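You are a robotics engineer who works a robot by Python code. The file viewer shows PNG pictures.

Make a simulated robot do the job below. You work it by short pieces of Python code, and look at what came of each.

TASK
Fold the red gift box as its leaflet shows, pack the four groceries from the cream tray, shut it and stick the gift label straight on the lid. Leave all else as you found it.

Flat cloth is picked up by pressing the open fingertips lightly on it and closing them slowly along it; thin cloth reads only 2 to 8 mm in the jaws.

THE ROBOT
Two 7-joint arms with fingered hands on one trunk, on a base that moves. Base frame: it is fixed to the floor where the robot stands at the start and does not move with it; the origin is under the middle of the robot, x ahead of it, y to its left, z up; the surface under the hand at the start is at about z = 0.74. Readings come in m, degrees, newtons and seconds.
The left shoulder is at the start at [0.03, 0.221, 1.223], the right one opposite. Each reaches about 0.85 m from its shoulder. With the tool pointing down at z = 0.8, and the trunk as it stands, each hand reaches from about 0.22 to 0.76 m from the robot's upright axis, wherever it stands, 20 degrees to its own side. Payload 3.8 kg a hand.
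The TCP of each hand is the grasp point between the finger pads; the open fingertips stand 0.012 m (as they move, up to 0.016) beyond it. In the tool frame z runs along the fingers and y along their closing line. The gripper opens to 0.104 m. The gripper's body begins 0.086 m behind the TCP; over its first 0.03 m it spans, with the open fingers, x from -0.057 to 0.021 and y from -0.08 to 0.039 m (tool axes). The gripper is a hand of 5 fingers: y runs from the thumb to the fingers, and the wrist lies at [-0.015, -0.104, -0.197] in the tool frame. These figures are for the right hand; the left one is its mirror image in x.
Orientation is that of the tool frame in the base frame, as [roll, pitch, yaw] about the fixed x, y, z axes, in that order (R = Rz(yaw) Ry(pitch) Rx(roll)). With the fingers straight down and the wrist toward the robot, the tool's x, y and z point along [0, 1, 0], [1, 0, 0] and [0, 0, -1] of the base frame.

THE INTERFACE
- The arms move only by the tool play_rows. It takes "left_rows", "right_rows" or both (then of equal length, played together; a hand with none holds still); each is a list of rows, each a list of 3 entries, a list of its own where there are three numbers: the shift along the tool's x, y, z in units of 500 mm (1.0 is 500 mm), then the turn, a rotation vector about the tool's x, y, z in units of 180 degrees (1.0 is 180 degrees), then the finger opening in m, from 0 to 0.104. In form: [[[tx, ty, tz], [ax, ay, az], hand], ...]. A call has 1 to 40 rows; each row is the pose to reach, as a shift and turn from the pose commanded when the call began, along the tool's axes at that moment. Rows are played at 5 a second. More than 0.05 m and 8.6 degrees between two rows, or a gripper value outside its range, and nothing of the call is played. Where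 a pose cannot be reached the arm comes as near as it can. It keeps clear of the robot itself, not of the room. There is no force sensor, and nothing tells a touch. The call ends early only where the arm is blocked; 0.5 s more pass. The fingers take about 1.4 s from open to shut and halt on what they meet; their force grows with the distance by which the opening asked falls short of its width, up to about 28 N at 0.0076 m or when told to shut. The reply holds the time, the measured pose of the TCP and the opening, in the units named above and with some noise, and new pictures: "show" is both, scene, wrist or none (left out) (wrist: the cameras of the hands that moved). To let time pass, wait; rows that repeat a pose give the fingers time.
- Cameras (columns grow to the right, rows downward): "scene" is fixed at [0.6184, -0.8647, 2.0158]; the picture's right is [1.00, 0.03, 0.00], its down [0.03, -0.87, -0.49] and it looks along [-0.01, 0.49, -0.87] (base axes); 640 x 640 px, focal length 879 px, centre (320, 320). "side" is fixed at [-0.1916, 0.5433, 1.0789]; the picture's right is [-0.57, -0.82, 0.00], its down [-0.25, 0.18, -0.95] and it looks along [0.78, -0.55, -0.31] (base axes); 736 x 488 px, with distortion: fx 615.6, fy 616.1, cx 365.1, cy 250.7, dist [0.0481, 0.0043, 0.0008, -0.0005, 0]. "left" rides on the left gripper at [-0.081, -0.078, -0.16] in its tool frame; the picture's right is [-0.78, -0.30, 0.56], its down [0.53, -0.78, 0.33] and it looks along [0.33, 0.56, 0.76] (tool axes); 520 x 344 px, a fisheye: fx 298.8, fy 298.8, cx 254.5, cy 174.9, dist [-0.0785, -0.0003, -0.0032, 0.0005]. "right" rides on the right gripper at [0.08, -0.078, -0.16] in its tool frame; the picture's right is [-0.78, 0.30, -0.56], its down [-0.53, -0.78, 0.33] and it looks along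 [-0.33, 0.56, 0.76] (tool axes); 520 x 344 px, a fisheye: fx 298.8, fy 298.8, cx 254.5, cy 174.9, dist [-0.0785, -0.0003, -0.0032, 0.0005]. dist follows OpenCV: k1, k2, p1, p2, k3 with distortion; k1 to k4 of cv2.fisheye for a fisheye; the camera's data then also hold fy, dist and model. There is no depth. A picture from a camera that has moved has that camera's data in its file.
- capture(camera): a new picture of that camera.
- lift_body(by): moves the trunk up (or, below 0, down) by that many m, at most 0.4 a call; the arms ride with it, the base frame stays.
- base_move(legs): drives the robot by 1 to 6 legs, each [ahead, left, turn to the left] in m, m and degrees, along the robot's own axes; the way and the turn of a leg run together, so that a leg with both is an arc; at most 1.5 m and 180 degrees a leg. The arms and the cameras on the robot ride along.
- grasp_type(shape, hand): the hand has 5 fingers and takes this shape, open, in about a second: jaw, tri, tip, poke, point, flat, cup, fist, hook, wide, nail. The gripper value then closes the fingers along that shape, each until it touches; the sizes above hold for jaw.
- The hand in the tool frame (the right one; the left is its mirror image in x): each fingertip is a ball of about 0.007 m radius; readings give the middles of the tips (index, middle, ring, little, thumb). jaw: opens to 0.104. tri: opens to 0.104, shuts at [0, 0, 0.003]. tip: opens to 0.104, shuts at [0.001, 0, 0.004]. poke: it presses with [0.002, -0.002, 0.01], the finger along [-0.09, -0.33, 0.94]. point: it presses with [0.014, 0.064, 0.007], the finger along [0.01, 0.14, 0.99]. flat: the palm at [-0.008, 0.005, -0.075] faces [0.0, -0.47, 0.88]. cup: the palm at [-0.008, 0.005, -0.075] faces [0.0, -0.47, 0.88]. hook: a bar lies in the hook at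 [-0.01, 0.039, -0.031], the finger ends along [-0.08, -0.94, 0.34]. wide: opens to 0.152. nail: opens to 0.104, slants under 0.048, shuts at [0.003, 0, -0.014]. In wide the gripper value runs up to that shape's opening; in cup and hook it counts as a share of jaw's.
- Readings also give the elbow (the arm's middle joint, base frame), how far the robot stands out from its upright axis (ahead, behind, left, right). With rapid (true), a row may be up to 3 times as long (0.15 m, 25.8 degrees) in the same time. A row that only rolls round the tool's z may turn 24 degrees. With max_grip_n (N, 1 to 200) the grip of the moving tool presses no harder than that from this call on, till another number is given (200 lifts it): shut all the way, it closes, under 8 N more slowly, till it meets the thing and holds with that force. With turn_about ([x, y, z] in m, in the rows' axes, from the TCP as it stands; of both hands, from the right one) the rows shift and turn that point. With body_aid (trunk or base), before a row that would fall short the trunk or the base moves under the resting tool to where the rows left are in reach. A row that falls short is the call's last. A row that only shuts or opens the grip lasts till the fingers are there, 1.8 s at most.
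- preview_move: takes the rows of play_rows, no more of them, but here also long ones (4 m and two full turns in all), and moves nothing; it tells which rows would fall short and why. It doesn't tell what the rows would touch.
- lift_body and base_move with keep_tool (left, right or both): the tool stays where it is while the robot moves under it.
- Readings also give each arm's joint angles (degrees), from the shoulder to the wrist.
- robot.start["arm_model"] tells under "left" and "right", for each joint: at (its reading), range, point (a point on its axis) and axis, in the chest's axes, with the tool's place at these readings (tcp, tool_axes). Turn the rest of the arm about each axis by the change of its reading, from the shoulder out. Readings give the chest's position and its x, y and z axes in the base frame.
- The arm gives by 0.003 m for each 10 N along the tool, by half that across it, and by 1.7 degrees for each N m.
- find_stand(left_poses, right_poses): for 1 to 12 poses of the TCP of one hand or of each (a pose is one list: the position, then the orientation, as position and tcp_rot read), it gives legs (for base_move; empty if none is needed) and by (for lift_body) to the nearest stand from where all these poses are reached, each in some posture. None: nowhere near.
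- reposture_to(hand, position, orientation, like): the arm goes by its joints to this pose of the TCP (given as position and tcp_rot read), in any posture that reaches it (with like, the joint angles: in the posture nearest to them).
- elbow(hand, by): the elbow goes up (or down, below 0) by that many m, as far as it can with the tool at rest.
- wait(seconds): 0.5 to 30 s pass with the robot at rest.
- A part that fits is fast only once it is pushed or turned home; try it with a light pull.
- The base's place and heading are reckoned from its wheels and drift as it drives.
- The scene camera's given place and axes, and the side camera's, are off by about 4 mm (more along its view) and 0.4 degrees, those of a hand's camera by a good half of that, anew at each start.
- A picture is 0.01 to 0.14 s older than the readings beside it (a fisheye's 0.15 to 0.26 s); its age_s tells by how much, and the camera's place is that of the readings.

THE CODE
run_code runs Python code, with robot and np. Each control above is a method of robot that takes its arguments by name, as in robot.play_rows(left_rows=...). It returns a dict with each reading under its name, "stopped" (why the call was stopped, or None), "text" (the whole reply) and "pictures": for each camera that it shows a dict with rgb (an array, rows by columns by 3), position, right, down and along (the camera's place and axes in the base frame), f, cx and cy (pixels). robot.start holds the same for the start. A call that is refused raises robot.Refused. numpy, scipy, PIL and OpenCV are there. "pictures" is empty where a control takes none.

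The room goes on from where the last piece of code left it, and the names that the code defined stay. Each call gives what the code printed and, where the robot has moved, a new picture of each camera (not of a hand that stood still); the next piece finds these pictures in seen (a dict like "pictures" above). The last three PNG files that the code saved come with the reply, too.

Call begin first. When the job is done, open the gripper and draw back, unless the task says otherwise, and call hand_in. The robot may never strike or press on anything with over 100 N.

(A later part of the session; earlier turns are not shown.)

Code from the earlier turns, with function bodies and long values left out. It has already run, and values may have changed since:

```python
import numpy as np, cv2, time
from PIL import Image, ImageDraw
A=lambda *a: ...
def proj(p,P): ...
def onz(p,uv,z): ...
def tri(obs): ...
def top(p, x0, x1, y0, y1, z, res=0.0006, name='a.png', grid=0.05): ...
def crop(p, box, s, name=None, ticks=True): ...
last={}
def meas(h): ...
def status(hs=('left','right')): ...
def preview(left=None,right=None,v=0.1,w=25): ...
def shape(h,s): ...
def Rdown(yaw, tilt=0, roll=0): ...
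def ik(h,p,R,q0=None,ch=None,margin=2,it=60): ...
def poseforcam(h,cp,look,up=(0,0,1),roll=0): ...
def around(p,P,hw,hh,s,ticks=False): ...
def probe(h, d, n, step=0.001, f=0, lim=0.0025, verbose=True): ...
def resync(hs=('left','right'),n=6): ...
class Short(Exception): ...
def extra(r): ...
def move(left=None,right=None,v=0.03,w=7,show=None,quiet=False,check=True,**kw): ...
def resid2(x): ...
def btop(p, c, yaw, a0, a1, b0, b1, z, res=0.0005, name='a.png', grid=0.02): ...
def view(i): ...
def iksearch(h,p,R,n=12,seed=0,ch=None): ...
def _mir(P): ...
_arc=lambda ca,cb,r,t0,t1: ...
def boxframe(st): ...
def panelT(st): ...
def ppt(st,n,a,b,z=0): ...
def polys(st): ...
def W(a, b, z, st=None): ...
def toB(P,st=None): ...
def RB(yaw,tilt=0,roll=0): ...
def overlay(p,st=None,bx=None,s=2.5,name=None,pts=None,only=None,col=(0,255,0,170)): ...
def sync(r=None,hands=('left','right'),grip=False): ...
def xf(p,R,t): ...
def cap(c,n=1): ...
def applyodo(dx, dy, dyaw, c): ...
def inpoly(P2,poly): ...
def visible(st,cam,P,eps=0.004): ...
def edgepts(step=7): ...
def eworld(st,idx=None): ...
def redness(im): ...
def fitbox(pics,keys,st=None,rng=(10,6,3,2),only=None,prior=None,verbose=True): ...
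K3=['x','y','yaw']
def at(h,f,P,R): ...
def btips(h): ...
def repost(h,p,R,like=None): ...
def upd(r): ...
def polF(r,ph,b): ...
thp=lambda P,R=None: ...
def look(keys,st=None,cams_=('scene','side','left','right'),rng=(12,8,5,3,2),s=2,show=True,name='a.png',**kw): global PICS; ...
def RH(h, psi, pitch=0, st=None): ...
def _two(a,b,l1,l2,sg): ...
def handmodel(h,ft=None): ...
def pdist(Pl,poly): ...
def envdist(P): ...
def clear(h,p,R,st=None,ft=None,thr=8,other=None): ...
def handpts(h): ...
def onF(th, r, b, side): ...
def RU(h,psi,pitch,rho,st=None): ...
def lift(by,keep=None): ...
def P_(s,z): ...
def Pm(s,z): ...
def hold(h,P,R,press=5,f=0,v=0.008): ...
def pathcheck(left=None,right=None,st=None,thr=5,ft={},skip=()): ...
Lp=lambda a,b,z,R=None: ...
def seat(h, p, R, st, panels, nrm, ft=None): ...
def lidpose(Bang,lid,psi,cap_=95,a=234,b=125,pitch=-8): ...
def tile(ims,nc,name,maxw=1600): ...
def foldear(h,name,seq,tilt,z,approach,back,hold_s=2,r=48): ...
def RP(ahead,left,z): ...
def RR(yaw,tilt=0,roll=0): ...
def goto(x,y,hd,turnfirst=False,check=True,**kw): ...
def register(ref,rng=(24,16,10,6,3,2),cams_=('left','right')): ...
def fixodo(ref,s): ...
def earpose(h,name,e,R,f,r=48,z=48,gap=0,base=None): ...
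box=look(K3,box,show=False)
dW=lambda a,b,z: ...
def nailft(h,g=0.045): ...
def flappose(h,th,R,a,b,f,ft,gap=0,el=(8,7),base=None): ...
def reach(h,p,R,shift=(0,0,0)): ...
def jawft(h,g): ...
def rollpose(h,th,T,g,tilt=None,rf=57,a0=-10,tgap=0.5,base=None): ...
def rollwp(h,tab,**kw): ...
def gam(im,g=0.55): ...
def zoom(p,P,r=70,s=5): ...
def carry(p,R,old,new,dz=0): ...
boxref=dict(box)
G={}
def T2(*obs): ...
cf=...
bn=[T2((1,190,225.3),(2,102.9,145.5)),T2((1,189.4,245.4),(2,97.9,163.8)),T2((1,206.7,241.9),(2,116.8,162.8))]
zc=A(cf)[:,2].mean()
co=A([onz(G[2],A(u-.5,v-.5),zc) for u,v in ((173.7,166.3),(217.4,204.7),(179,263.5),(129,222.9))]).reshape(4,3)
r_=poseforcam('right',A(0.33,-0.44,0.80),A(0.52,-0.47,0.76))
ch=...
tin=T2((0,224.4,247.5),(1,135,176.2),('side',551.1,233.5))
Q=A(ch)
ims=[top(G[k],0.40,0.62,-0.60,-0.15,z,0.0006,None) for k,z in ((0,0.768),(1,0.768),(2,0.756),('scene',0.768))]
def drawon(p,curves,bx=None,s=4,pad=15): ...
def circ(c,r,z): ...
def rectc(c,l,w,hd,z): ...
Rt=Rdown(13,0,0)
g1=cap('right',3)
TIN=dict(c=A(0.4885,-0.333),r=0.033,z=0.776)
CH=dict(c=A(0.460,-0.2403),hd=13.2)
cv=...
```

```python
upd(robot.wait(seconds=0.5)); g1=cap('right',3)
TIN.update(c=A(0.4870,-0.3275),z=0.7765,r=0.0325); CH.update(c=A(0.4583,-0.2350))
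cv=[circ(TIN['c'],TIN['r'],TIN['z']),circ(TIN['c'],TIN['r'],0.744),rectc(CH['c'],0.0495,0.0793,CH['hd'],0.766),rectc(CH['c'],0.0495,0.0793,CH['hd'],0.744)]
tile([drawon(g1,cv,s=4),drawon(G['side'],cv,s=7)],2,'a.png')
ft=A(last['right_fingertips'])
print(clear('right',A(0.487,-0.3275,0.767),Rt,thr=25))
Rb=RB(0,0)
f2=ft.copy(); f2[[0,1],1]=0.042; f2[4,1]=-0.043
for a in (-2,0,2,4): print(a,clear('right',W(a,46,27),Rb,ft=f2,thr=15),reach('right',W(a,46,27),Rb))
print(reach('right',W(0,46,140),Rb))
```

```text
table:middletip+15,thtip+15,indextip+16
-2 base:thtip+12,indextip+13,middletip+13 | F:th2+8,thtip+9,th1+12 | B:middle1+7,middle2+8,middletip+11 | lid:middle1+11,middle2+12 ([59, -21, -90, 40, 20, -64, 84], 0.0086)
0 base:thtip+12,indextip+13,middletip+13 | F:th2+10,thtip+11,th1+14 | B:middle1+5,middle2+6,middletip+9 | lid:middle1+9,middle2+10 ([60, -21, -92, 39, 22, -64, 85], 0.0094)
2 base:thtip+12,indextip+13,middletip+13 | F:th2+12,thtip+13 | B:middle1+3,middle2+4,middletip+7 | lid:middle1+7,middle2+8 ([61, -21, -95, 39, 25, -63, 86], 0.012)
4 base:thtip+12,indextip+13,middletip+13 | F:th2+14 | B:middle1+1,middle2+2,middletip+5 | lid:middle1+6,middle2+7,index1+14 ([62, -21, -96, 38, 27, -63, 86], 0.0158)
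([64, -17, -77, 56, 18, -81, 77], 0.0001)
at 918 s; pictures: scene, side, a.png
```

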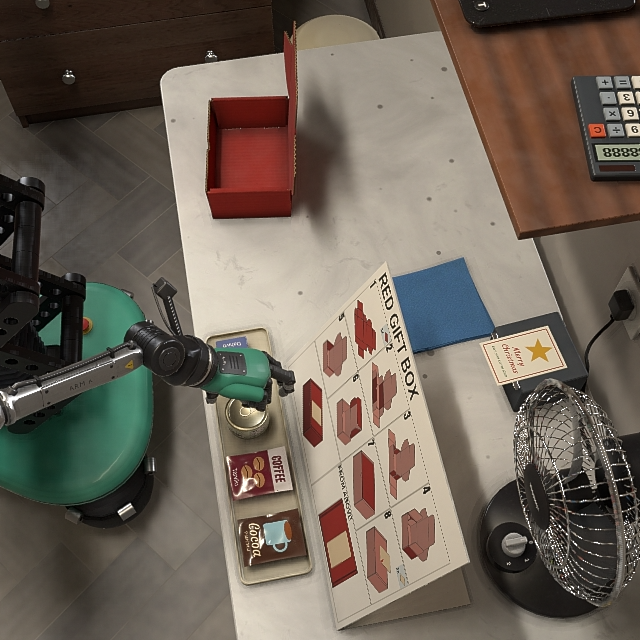

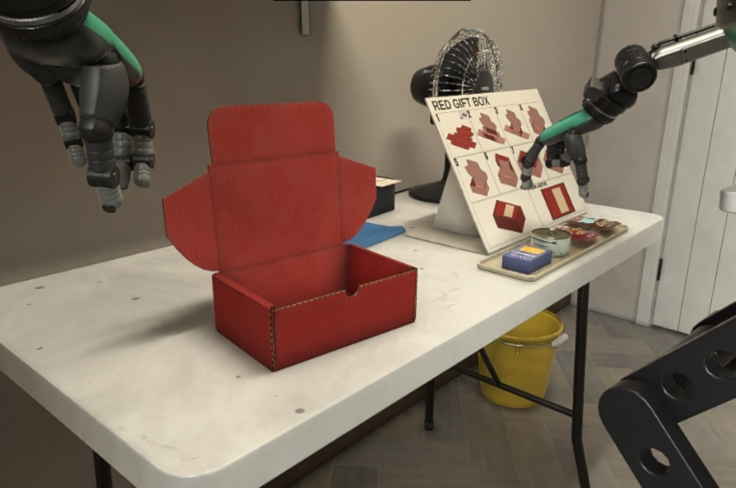

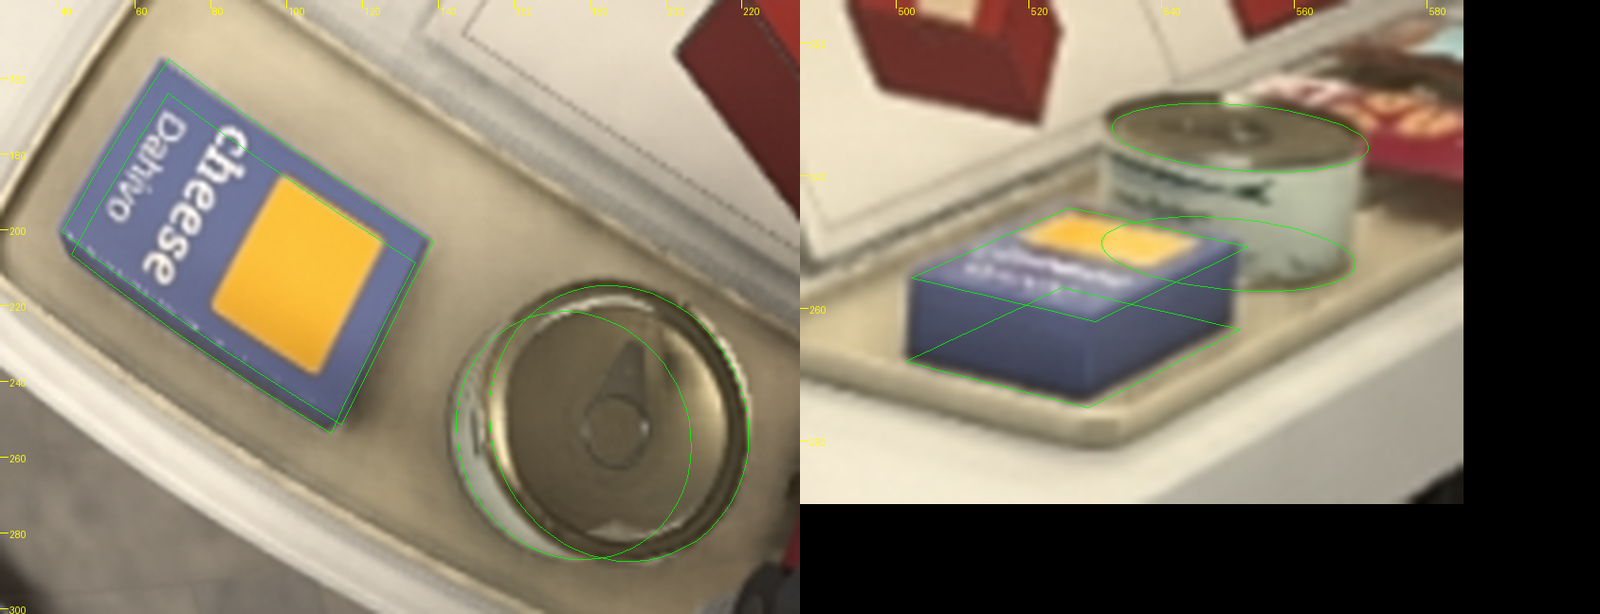

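```python
poses={'tinpick':(A(0.487,-0.327,0.767),Rdown(13)),'tinplace':(W(0,46,27),RB(35)),'tinhigh':(W(0,46,140),RB(35)),'chpick':(A(0.458,-0.235,0.759),Rdown(13)),'chhigh':(A(0.458,-0.235,0.89),Rdown(13)),'chplace':(W(0,42,51),RB(90)),
'cfpick':(A(0.512,-0.423,0.757),Rdown(103)),'copick':(A(0.537,-0.518,0.757),Rdown(103)),'bagplace':(W(0,-34,16),RB(0)),'baghigh':(W(0,-34,140),RB(0))}
for sh in ((0,0,0),(0,0,0.06),(-0.05,0,0.0),(-0.05,0.02,0.05)):
    print(sh)
    for k,(p,R) in poses.items(): print('   ',k,reach('right',p,R,sh))
print(last['chest position'],last['robot x, y, heading'])
```

```text
(0, 0, 0)
    tinpick ([45, 72, -77, 99, 35, -30, 51], 0.0)
    tinplace ([57, -12, -83, 48, 28, -47, 44], 0.0)
    tinhigh ([65, -5, -79, 67, 33, -62, 45], 0.0)
    chpick ([43, 64, -77, 107, 21, -43, 66], 0.0002)
    chhigh ([53, 75, -71, 123, 39, -54, 57], 0.0)
    chplace ([66, -21, -77, 18, 94, -49, -63], 0.0002)
    cfpick ([60, 41, -68, 20, 115, -86, -127], 0.0098)
    copick ([61, 47, -67, 19, 114, -91, -132], 0.0685)
    bagplace ([51, -4, -80, 61, 10, -70, 80], 0.0)
    baghigh ([61, 1, -77, 79, 19, -86, 78], 0.0)
(0, 0, 0.06)
    tinpick ([49, 78, -74, 108, 44, -35, 46], 0.0)
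    tinplace ([61, -7, -81, 60, 30, -56, 44], 0.0)
    tinhigh ([70, -5, -76, 72, 37, -69, 44], 0.0)
    chpick ([47, 70, -75, 115, 29, -48, 62], 0.0)
    chhigh ([58, 78, -67, 127, 48, -60, 53], 0.0)
    chplace ([69, -10, -78, 41, 87, -53, -46], 0.0)
    cfpick ([62, 50, -70, 35, 117, -88, -119], 0.0)
    copick ([66, 48, -66, 19, 110, -96, -129], 0.0492)
    bagplace ([56, -1, -79, 71, 14, -78, 79], 0.0)
    baghigh ([67, 1, -75, 83, 24, -92, 77], 0.0)
(-0.05, 0, 0.0)
    tinpick ([40, 79, -78, 109, 24, -30, 64], 0.0)
    tinplace ([53, -8, -84, 61, 21, -54, 52], 0.0001)
    tinhigh ([62, -4, -80, 77, 28, -68, 51], 0.0)
    chpick ([38, 69, -78, 116, 13, -45, 74], 0.0)
    chhigh ([50, 81, -72, 133, 33, -55, 64], 0.0002)
    chplace ([63, -7, -85, 49, 84, -45, -39], 0.0001)
    cfpick ([52, 57, -71, 47, 122, -78, -120], 0.0002)
    copick ([56, 51, -66, 24, 116, -89, -133], 0.0315)
    bagplace ([47, -2, -82, 71, 6, -77, 84], 0.0)
    baghigh ([58, 1, -79, 88, 16, -92, 82], 0.0)
(-0.05, 0.02, 0.05)
    tinpick ([44, 82, -76, 117, 30, -37, 60], 0.0)
    tinplace ([57, -10, -83, 64, 24, -59, 51], 0.0001)
    tinhigh ([67, -7, -78, 76, 32, -73, 50], 0.0)
    chpick ([43, 71, -77, 123, 19, -52, 71], 0.0)
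    chhigh ([55, 80, -68, 137, 41, -63, 62], 0.0)
    chplace ([66, -8, -82, 52, 81, -50, -34], 0.0001)
    cfpick ([54, 64, -71, 62, 121, -77, -110], 0.0)
    copick ([66, 42, -70, 6, 113, -96, -137], 0.005)
    bagplace ([52, -4, -81, 74, 10, -83, 83], 0.0)
    baghigh ([63, -2, -77, 87, 21, -97, 81], 0.0)
[-0.0346 -0.0542  1.2258] [np.float64(-0.026233796849737326), np.float64(-0.051584717329795665), np.float64(8.735411821157474)]
at 918 s; pictures: none, as the robot has not moved
```

```python
for sh in ((0,0,0),(-0.05,0,0.0),(-0.05,0,0.03)):
    print(sh)
    for k,p in (('cf',A(0.512,-0.423,0.757)),('cfh',A(0.512,-0.423,0.87)),('co',A(0.537,-0.518,0.757)),('coh',A(0.537,-0.518,0.87))):
        q=A(last['right_joint angles'])
        for yw in (13,-15,-45,-77): q,e=ik('right',p+A(sh),Rdown(yw),q)
        print('   ',k,np.round(q).astype(int).tolist(),round(e,4),clear('right',p,Rdown(-77),thr=30))
```

```text
(0, 0, 0)
    cf [41, 53, -60, 79, 28, -85, 116] 0.0 table:middletip+5,thtip+5,indextip+6
    cfh [56, 64, -67, 94, 40, -95, 116] 0.0 
    co [53, 57, -75, 65, 39, -70, 110] 0.0001 table:middletip+5,thtip+5,indextip+6
    coh [59, 68, -70, 81, 42, -83, 105] 0.0001 
(-0.05, 0, 0.0)
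    cf [37, 61, -62, 92, 30, -86, 123] 0.0 table:middletip+5,thtip+5,indextip+6
    cfh [54, 72, -71, 106, 42, -95, 122] 0.0 
    co [45, 66, -71, 80, 37, -73, 116] 0.0 table:middletip+5,thtip+5,indextip+6
    coh [54, 77, -70, 94, 44, -84, 111] 0.0 
(-0.05, 0, 0.03)
    cf [43, 65, -67, 96, 34, -88, 124] 0.0 table:middletip+5,thtip+5,indextip+6
    cfh [57, 74, -69, 109, 44, -98, 121] 0.0 
    co [48, 69, -72, 84, 39, -75, 115] 0.0 table:middletip+5,thtip+5,indextip+6
    coh [55, 79, -67, 97, 45, -87, 109] 0.0
at 918 s; pictures: none, as the robot has not moved
```

```python
upd(robot.wait(seconds=0.5)); sL0=fitbox([cap('left',3)],K3,boxref,rng=(8,5,3,2))
X,Y,H=last['robot x, y, heading']
goto(X+0.05,Y+0.003,H,keep_tool='right')
upd(robot.wait(seconds=0.7)); sL1=fitbox([cap('left',3)],K3,sL0,rng=(12,8,5,3,2))
g1=cap('right',3)
TIN.update(c=A(0.4870,-0.3268),r=0.033)
cv=[circ(TIN['c'],TIN['r'],TIN['z']),circ(TIN['c'],TIN['r'],0.744),rectc(CH['c'],0.0495,0.0793,CH['hd'],0.766),rectc(CH['c'],0.0495,0.0793,CH['hd'],0.744)]
drawon(g1,cv,s=4).save('a.png'); status()
```

```text
fit {'x': 0.4497, 'y': 0.174, 'yaw': 4.9} n [369] med 0.39
None [] [ 0.0244 -0.0503  8.8354]
fit {'x': 0.45, 'y': 0.1748, 'yaw': 5.0} n [385] med 0.39
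L p [0.3642 0.4278 0.9806] rpy [175.2  -0.1  59. ] g 0.0449 err mm [ 2.  -0.8 -0.7] deg [0.1 0.1 0. ] J [40, 105, -54, 107, 133, -40, -56]
R p [ 0.4905 -0.3318  0.8597] rpy [-179.7    0.3  102.9] g 0.0901 err mm [ 1.5  1.2 -0.3] deg [-0.4  0.2 -0.1] J [48, 89, -74, 120, 42, -36, 51]
at 921 s; pictures: scene, left, side, a.png
```

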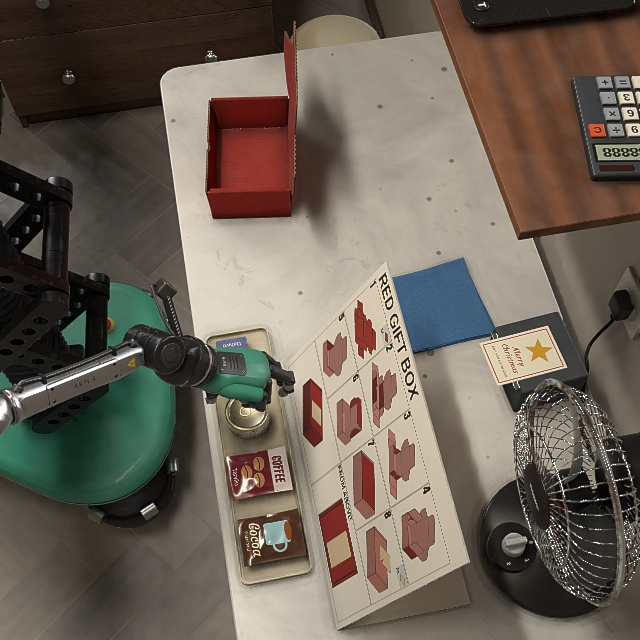

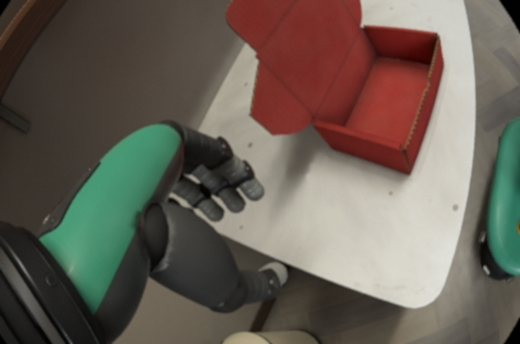

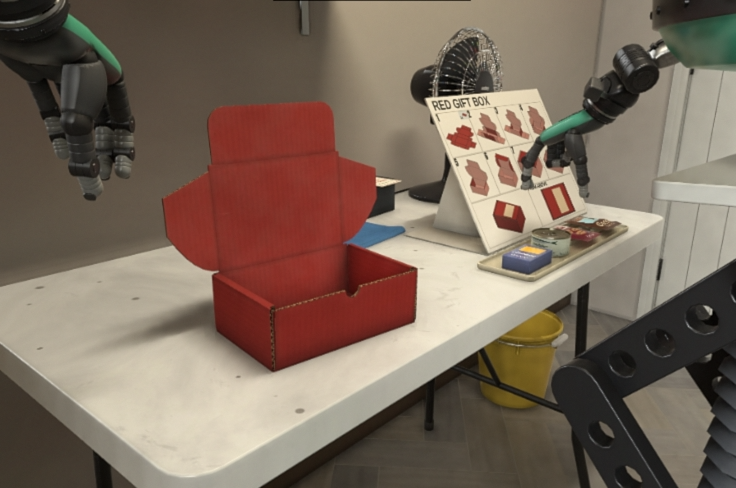

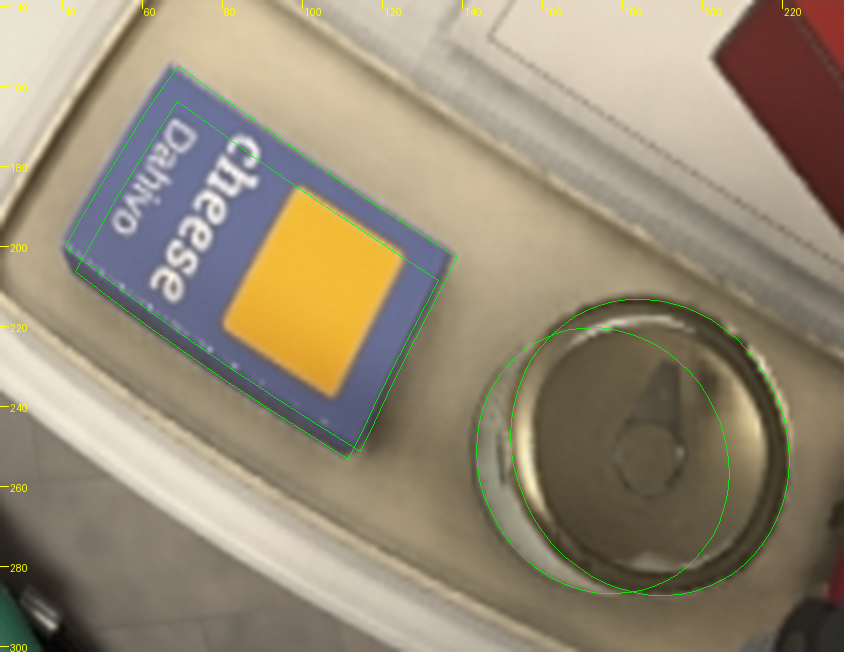

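```python
Pt=A(0.4865,-0.3272,0.767)
move(right=[(Pt+A(0,0,0.04),Rt,0.084)],v=0.015); move(right=[(Pt,)],v=0.008)
move(right=[(None,None,0.070)]); move(right=[(None,None,0.05)],max_grip_n=14); upd(robot.wait(seconds=0.5)); status(['right'])
print(np.round(A(last['right_fingertips'])*1000))
move(right=[(Pt+A(0,0,0.03),)],v=0.006); move(right=[(Pt+A(-0.01,0,0.125),)],v=0.015)
```

```text
R p [ 0.4883 -0.3259  0.8049] rpy [-179.7    0.2  102.9] g 0.0845 err mm [ 1.8  1.3 -2.1] deg [-0.3  0.2 -0.1] J [43, 83, -76, 114, 32, -33, 58]
R p [ 0.4868 -0.3252  0.7657] rpy [-179.7    0.2  102.9] g 0.084 err mm [ 0.3  2.  -1.3] deg [-0.3  0.2 -0.1] J [39, 78, -77, 109, 24, -30, 63]
R p [ 0.4867 -0.3255  0.7662] rpy [-179.7    0.3  102.9] g 0.0714 err mm [ 0.2  1.7 -0.8] deg [-0.4  0.2 -0.1] J [39, 78, -76, 109, 24, -30, 63]
R p [ 0.4871 -0.3254  0.7654] rpy [-179.8    0.3  102.9] g 0.0594 err mm [ 0.6  1.8 -1.6] deg [-0.3  0.1 -0.1] J [39, 78, -76, 109, 24, -30, 63]
R p [ 0.4871 -0.3254  0.7654] rpy [-179.7    0.3  102.9] g 0.0594 err mm [ 0.6  1.8 -1.6] deg [-0.4  0.2 -0.1] J [39, 78, -76, 109, 24, -30, 63]
[[  9.  37.   4.]
 [ -8.  37.   4.]
 [-24.  -6. -64.]
 [-36.  -7. -69.]
 [ -0. -38.   3.]]
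R p [ 0.4884 -0.3255  0.7968] rpy [-179.7    0.3  102.9] g 0.0594 err mm [ 1.9  1.7 -0.2] deg [-0.4  0.2 -0.1] J [41, 82, -75, 113, 30, -32, 59]
R p [ 0.4784 -0.3249  0.8931] rpy [-179.8    0.3  102.9] g 0.0594 err mm [1.9 2.3 1.1] deg [-0.3  0.1 -0.1] J [46, 93, -69, 126, 46, -39, 50]
at 930 s; pictures: scene, right, side
```

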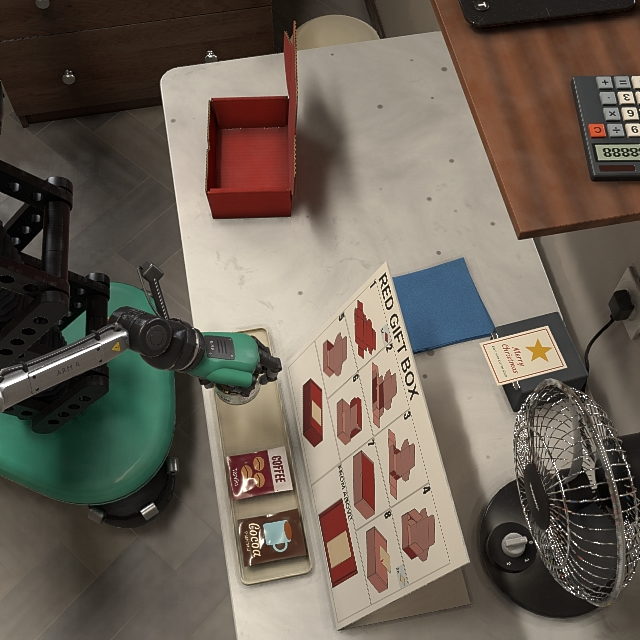

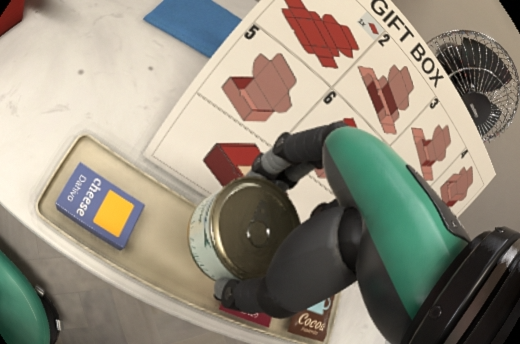

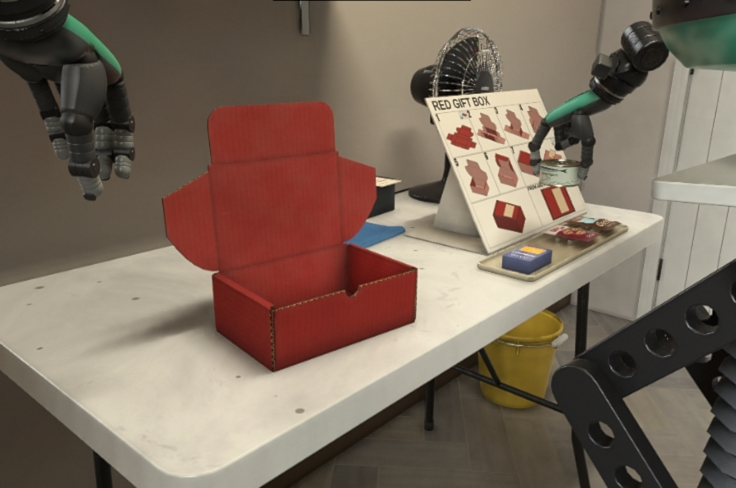

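```python
Rw=[(A(0.445,-0.12,0.885),Rdown(25)),(W(-12,-40,138),RB(30)),(W(-4,46,132),RB(35))]
pathcheck(right=Rw,thr=20); move(right=Rw,v=0.02); upd(robot.wait(seconds=0.7))
st=look(K3+['lid'],box,rng=(8,5,3,2)); print(st)
sR=fitbox([PICS[3]],K3,st,rng=(6,3,2))
f2=A(last['right_fingertips']).copy(); f2[[0,1],1]+=0.006; f2[4,1]-=0.006
print(clear('right',W(0,46,25),RB(35),ft=f2,thr=15))
```

```text
check right {}
R p [0.4454 0.2213 0.8701] rpy [-179.3    0.3  129.2] g 0.0595 err mm [ 1.6  1.4 -2.4] deg [-0.7  0.4  0. ] J [64, -3, -83, 76, 30, -67, 53]
fit {'x': 0.4517, 'y': 0.1732, 'yaw': 4.6, 'lid': 1.2} n [582, 347, 291, 191] med 0.47
{'x': np.float64(0.4517174475449817), 'y': np.float64(0.17322386811012014), 'yaw': np.float64(4.566677482101257), 'F': 87.5, 'B': 88.8, 'lid': np.float64(1.2249159092172), 'WL': np.float64(8.706991536291603), 'dz': 0, 'pitch': 0, 'BL': 90, 'FL': 90, 'BR': 90, 'FR': 90, 'SR': 90, 'MR': 90, 'IR': 90, 'SL': 90, 'ML': 90, 'IL': 90}
fit {'x': 0.4527, 'y': 0.1734, 'yaw': 4.1} n [205] med 0.18
table:indextip+14,middletip+14,thtip+14 | base:indextip+11,middletip+11,thtip+11 | B:middle1+9,middle2+10,middletip+13 | lid:middle1+13,little1+14,middle2+14 | ML:index1+15 | IL:index2+11,index1+12,indextip+12
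at 937 s; pictures: scene, right, side, a.png
```

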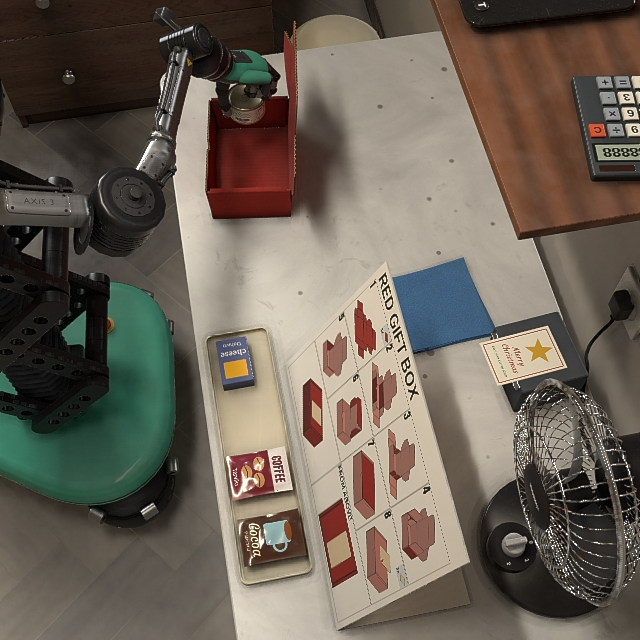

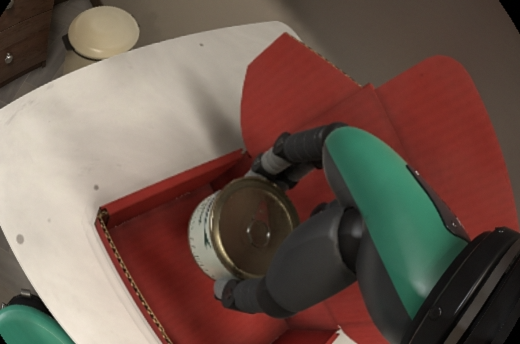

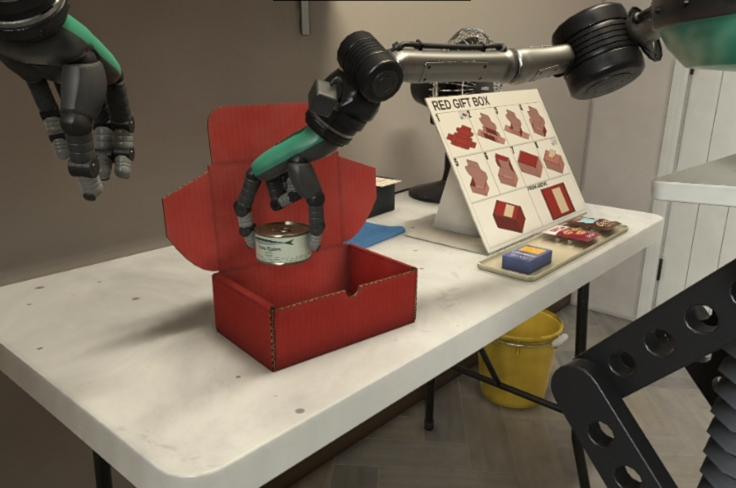

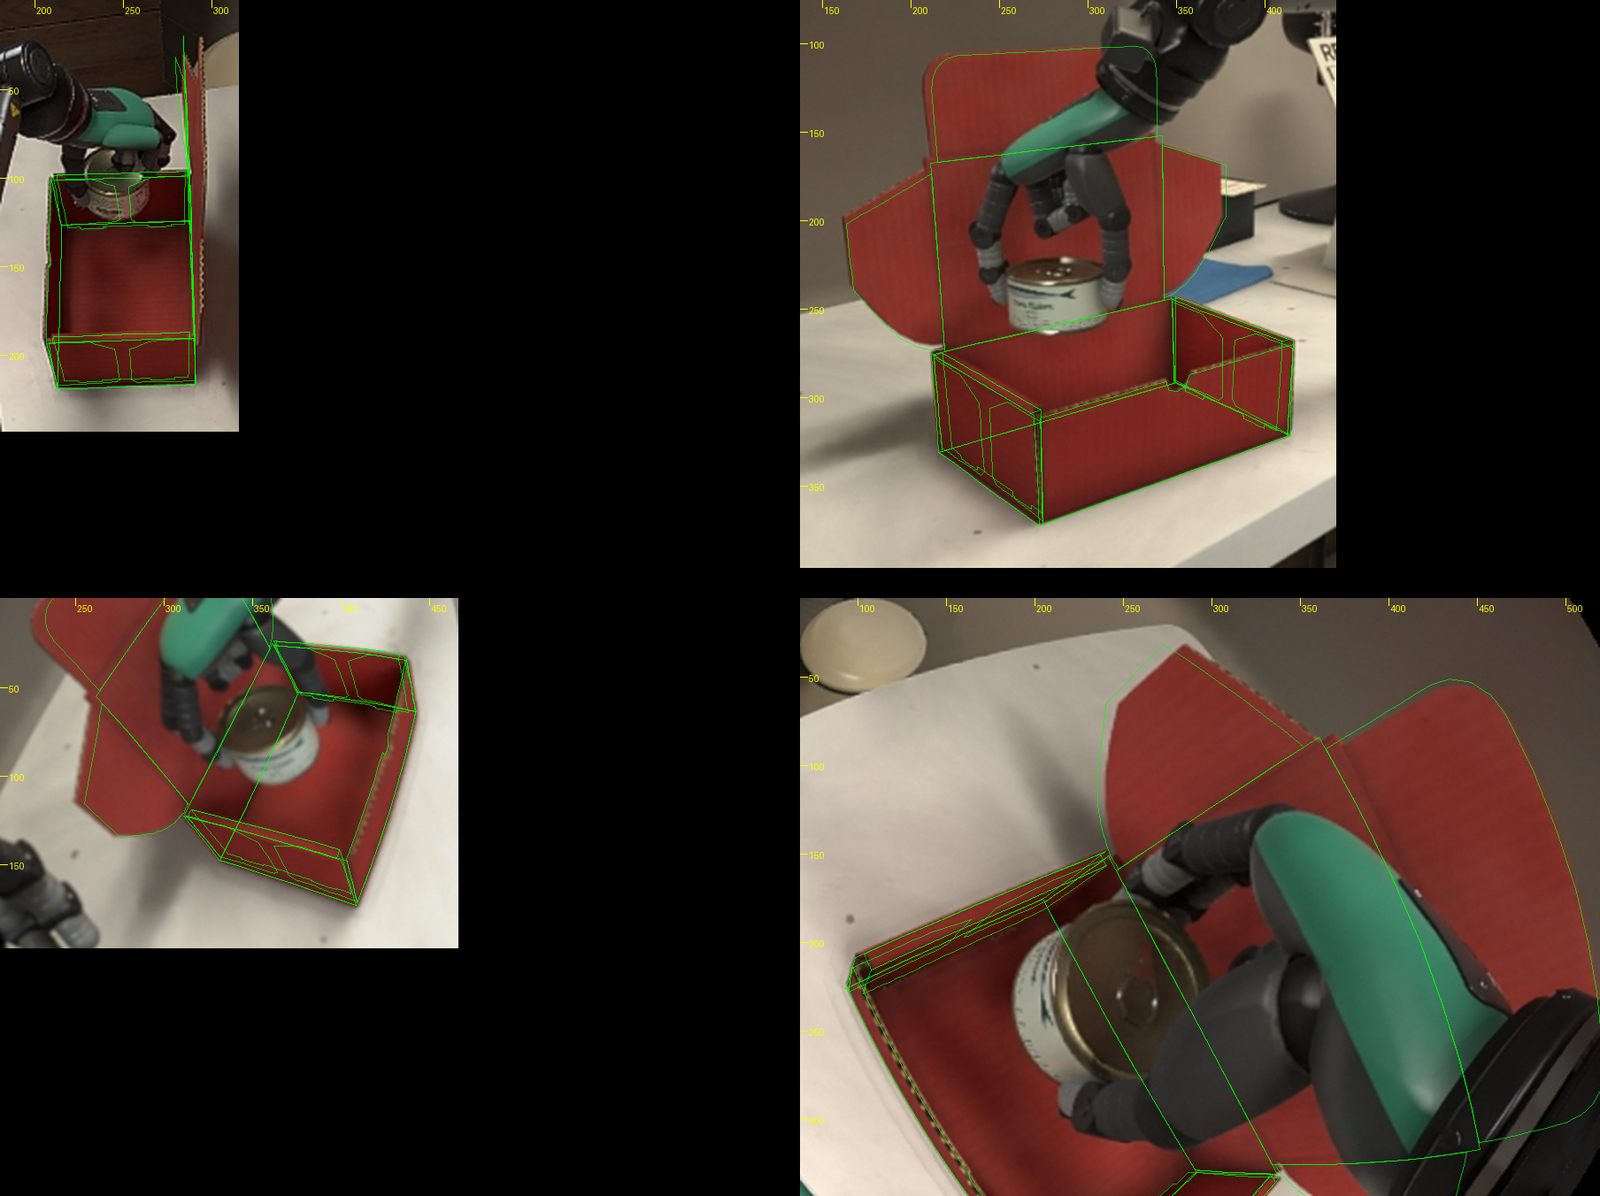

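```python
box.update(x=0.4520,y=0.1735,yaw=4.3)
Rb=RB(35,0.6)
move(right=[(W(2,46,40),Rb)],v=0.012)
for z in (30,27,25): move(right=[(W(2,46,z),Rb)],v=0.003)
print(np.round(toB(meas('right')[0]),1))
```

```text
R p [0.453  0.2212 0.7788] rpy [180.    0.1 129.2] g 0.059 err mm [ 2.4  1.7 -1.7] deg [-0.5  0.4 -0.1] J [59, -6, -90, 63, 26, -53, 55]
R p [0.452  0.2208 0.7661] rpy [179.9   0.1 129.2] g 0.059 err mm [ 1.4  1.3 -4.4] deg [-0.4  0.3 -0.1] J [58, -7, -91, 61, 26, -52, 55]
R p [0.4536 0.2215 0.765 ] rpy [179.9   0.1 129.2] g 0.059 err mm [ 3.   2.  -2.5] deg [-0.4  0.3 -0.1] J [58, -7, -91, 60, 25, -51, 55]
R p [0.4537 0.2218 0.7647] rpy [179.9   0.1 129.2] g 0.059 err mm [ 3.1  2.3 -0.8] deg [-0.4  0.3 -0.1] J [58, -7, -91, 60, 25, -51, 55]
[ 5.3 48.  24.2]
at 941 s; pictures: scene, right, side
```

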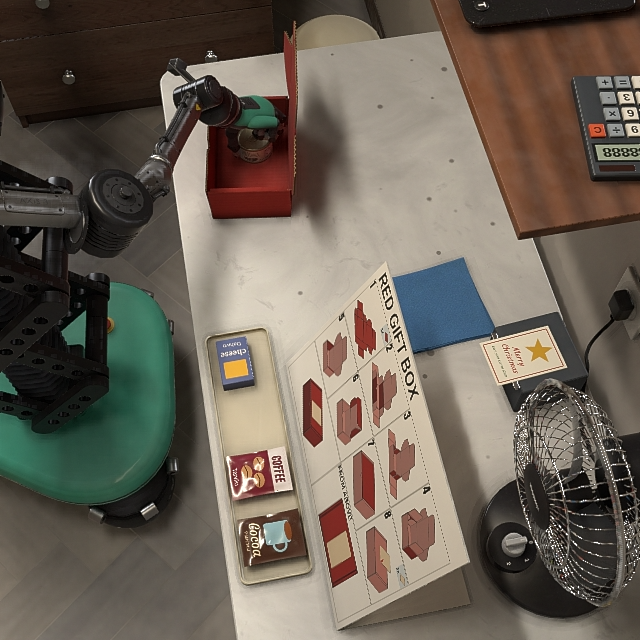

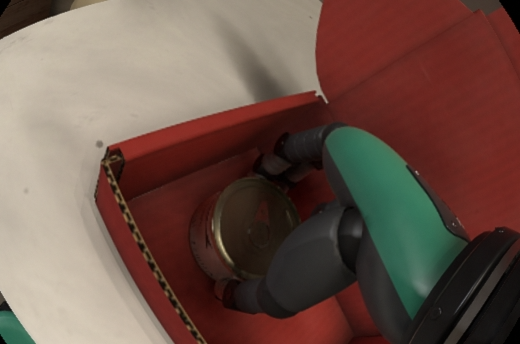

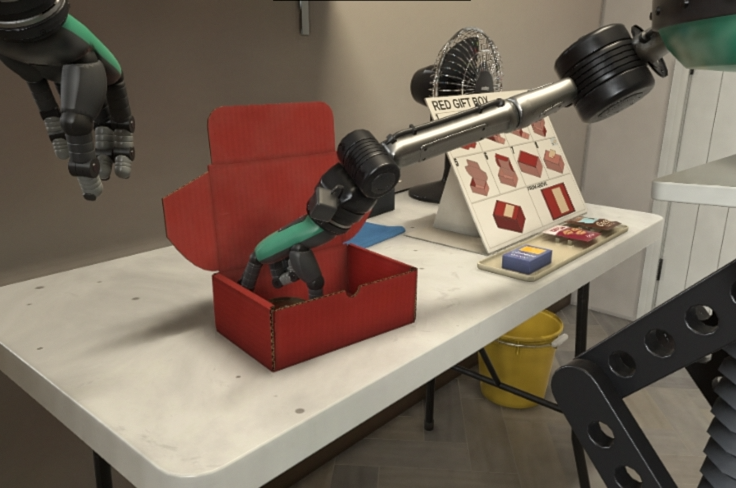

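```python
move(right=[(None,None,0.073)]); upd(robot.wait(seconds=0.5))
move(right=[(W(0,45,60),Rb)],v=0.008); move(right=[(W(-8,40,130),Rb)],v=0.015); upd(robot.wait(seconds=0.7))
g2=cap('right',3)
Rw=[(W(-15,-60,135),RB(25)),(A(0.445,-0.14,0.87),Rdown(18)),(A(0.458,-0.235,0.83),Rdown(13.2),0.068)]
pathcheck(right=Rw,thr=15); move(right=Rw,v=0.025); upd(robot.wait(seconds=0.8)); g1=cap('right',3)
cv=[rectc(CH['c'],0.0495,0.0793,CH['hd'],0.766),rectc(CH['c'],0.0495,0.0793,CH['hd'],0.744)]
c=W(5,48,0)
tile([drawon(g1,cv,s=4),drawon(g2,[circ(c,0.033,0.7762),circ(c,0.033,0.7437)],s=4,pad=30)],2,'a.png')
```

```text
R p [0.4533 0.2211 0.7624] rpy [179.9   0.1 129.2] g 0.0739 err mm [ 2.7  1.6 -3.1] deg [-0.4  0.3 -0.1] J [58, -8, -91, 60, 25, -51, 55]
R p [0.4515 0.2188 0.7959] rpy [179.9   0.1 129.2] g 0.0739 err mm [ 2.8  0.4 -4.6] deg [-0.4  0.3 -0.1] J [60, -5, -89, 67, 27, -56, 55]
R p [0.4435 0.2149 0.8678] rpy [179.8   0.1 129.2] g 0.0739 err mm [ 2.4  2.1 -2.7] deg [-0.3  0.2 -0.1] J [64, -1, -85, 79, 30, -66, 55]
check right {}
R p [ 0.4597 -0.2349  0.829 ] rpy [180.    0.3 103.3] g 0.0679 err mm [ 1.7  0.1 -1. ] deg [-0.3 -0.1  0.1] J [51, 76, -82, 125, 23, -49, 69]
at 952 s; pictures: scene, right, side, a.png
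```

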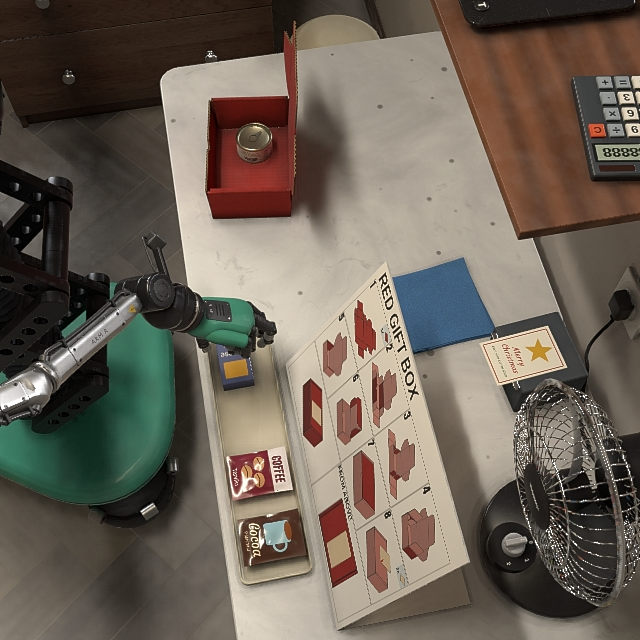

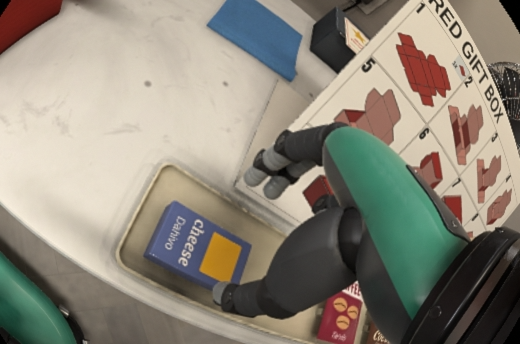

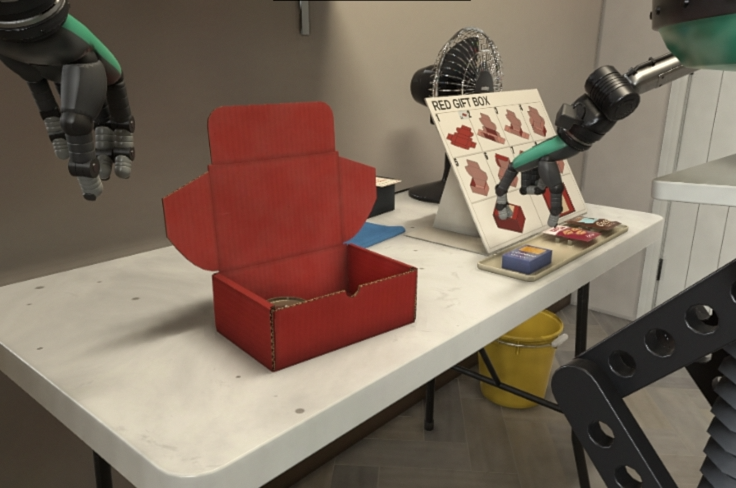

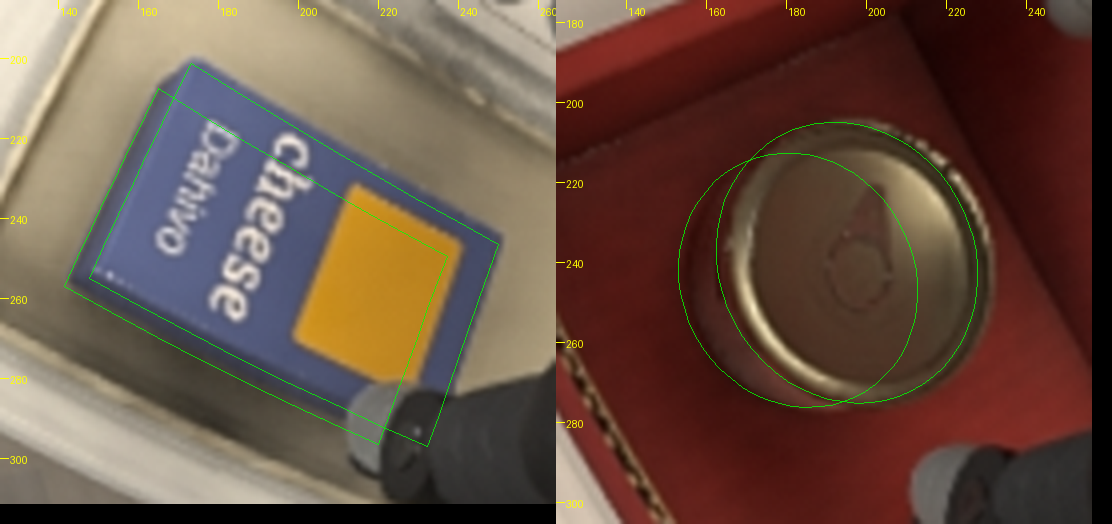

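```python
Rc=Rdown(13.2); Pc=A(0.4585,-0.2350,0.7645)
move(right=[(Pc+A(0,0,0.03),Rc,0.061)],v=0.012); move(right=[(Pc,)],v=0.006)
move(right=[(None,None,0.054)]); move(right=[(None,None,0.035)],max_grip_n=10); upd(robot.wait(seconds=0.5)); status(['right'])
print(np.round(A(last['right_fingertips'])*1000)); zpick=meas('right')[0][2]
move(right=[(Pc+A(0,0,0.03),)],v=0.006); move(right=[(Pc+A(-0.005,0,0.12),)],v=0.015)
Rw=[(A(0.44,-0.10,0.885),Rdown(45)),(W(-5,-30,140),RB(80)),(W(6,44,135),RB(90))]
pathcheck(right=Rw,thr=20)
f2=A(last['right_fingertips']).copy(); f2[[0,1],1]+=0.005; f2[4,1]-=0.005
print(clear('right',W(7,44,56),RB(90),ft=f2,thr=15)); print(preview(right=Rw+[(W(7,44,56),)])['text'][:100])
```

```text
R p [ 0.4597 -0.2333  0.7937] rpy [-179.7    0.3  103. ] g 0.06 err mm [ 1.2  1.7 -0.8] deg [-0.4  0.2 -0.2] J [47, 73, -84, 120, 18, -47, 72]
R p [ 0.4596 -0.2331  0.7644] rpy [-179.9    0.2  103.1] g 0.0609 err mm [ 1.1  1.9 -0.1] deg [-0.2  0.1 -0.1] J [46, 70, -86, 116, 13, -45, 76]
R p [ 0.4595 -0.2332  0.7645] rpy [-179.8    0.3  103.2] g 0.0529 err mm [1.  1.8 0. ] deg [-0.3  0.1  0. ] J [46, 70, -86, 116, 13, -45, 76]
R p [ 0.4594 -0.2333  0.7644] rpy [-179.8    0.3  103.2] g 0.044 err mm [ 0.9  1.7 -0.1] deg [-0.3  0.1  0. ] J [46, 70, -86, 116, 13, -45, 76]
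R p [ 0.4595 -0.2333  0.7644] rpy [-179.8    0.3  103.2] g 0.044 err mm [ 1.   1.7 -0.1] deg [-0.3  0.1  0. ] J [46, 70, -86, 116, 13, -45, 76]
[[  8.  30.   4.]
 [ -8.  30.   3.]
 [-25.  -6. -64.]
 [-37.  -7. -69.]
 [  0. -31.   3.]]
R p [ 0.4602 -0.2341  0.7933] rpy [-179.8    0.3  103.2] g 0.044 err mm [ 1.7  0.9 -1.2] deg [-0.3  0.1  0. ] J [49, 73, -85, 120, 18, -47, 73]
R p [ 0.4556 -0.2339  0.8845] rpy [-179.8    0.3  103.2] g 0.044 err mm [2.1 1.1 0. ] deg [-0.3  0.1  0. ] J [55, 81, -79, 132, 32, -54, 65]
check right {'lid': (17, 'little1+17,little2+18,palm+20', '58/58'), 'T': (19, 'palm+19,little1+20', '58/58')}
FL:index2+11,indextip+12 | BL:middle2+6,middletip+7,index2+13 | lid:little1+10,little2+11,palm+12 | SL:middle2+5,middle1+9,middletip+9 | ML:middle2-1,index2+5,middle1+6 | IL:middle2-1,middletip+2,index2+5
every row is in reach
right fingertips at the last pose, as now bent (base frame): [[0.446, 0.251, 0
at 960 s; pictures: scene, right, side
```

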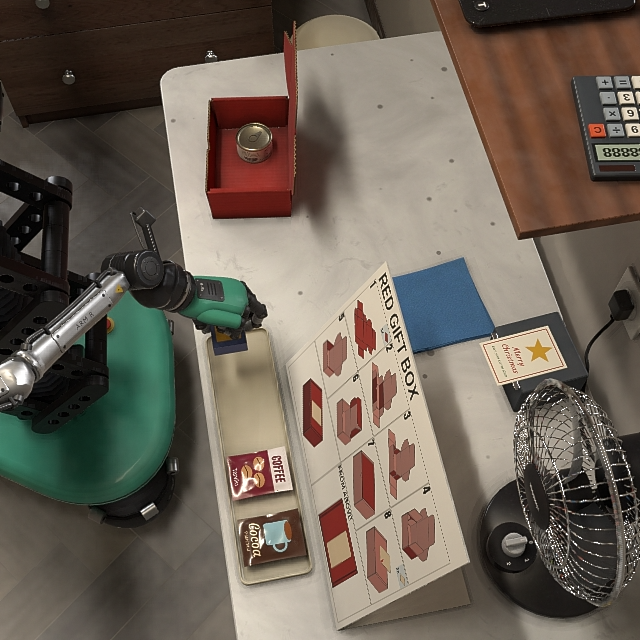

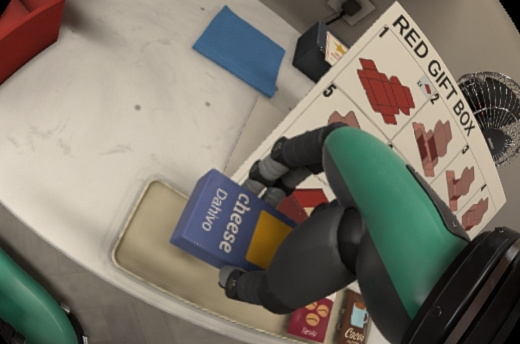

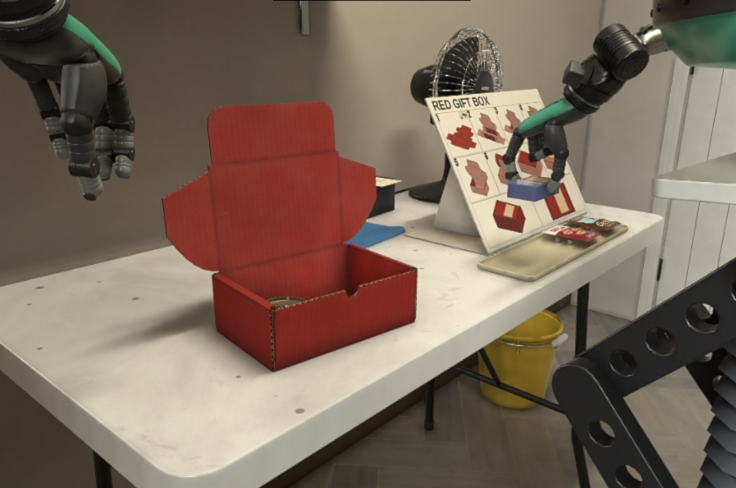

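```python
Rw=[(A(0.44,-0.10,0.885),Rdown(45)),(W(-5,-30,140),RB(80)),(W(3,37,130),RB(90,0.3))]
move(right=Rw,v=0.02)
move(right=[(W(5,37,68),)],v=0.01)
for z in (61,58.5,56.5): move(right=[(W(5,37,z),)],v=0.003)
print(np.round(toB(meas('right')[0]),1))
```

```text
R p [0.4554 0.2125 0.8675] rpy [ 179.8   -0.2 -175.9] g 0.0435 err mm [ 3.1  1.9 -3. ] deg [-0.1  0.2 -0.2] J [70, -1, -83, 61, 84, -51, -30]
R p [0.4577 0.2119 0.805 ] rpy [ 179.8   -0.1 -176. ] g 0.0433 err mm [ 3.5  1.1 -3.5] deg [-0.1  0.1 -0.3] J [65, -5, -85, 51, 86, -46, -39]
R p [0.4569 0.2125 0.7979] rpy [ 179.7   -0.1 -176. ] g 0.0428 err mm [ 2.7  1.7 -3.6] deg [-0.   0.1 -0.3] J [64, -6, -85, 50, 86, -46, -40]
R p [0.4569 0.2122 0.7994] rpy [ 179.6   -0.1 -176. ] g 0.0434 err mm [2.7 1.4 0.4] deg [ 0.1  0.1 -0.3] J [64, -6, -85, 49, 86, -46, -41]
R p [0.4571 0.2123 0.799 ] rpy [ 179.6   -0.1 -176. ] g 0.0435 err mm [2.9 1.5 2. ] deg [ 0.1  0.1 -0.3] J [64, -6, -85, 49, 86, -46, -41]
[ 8.  38.3 58.5]
at 969 s; pictures: scene, right, side
```

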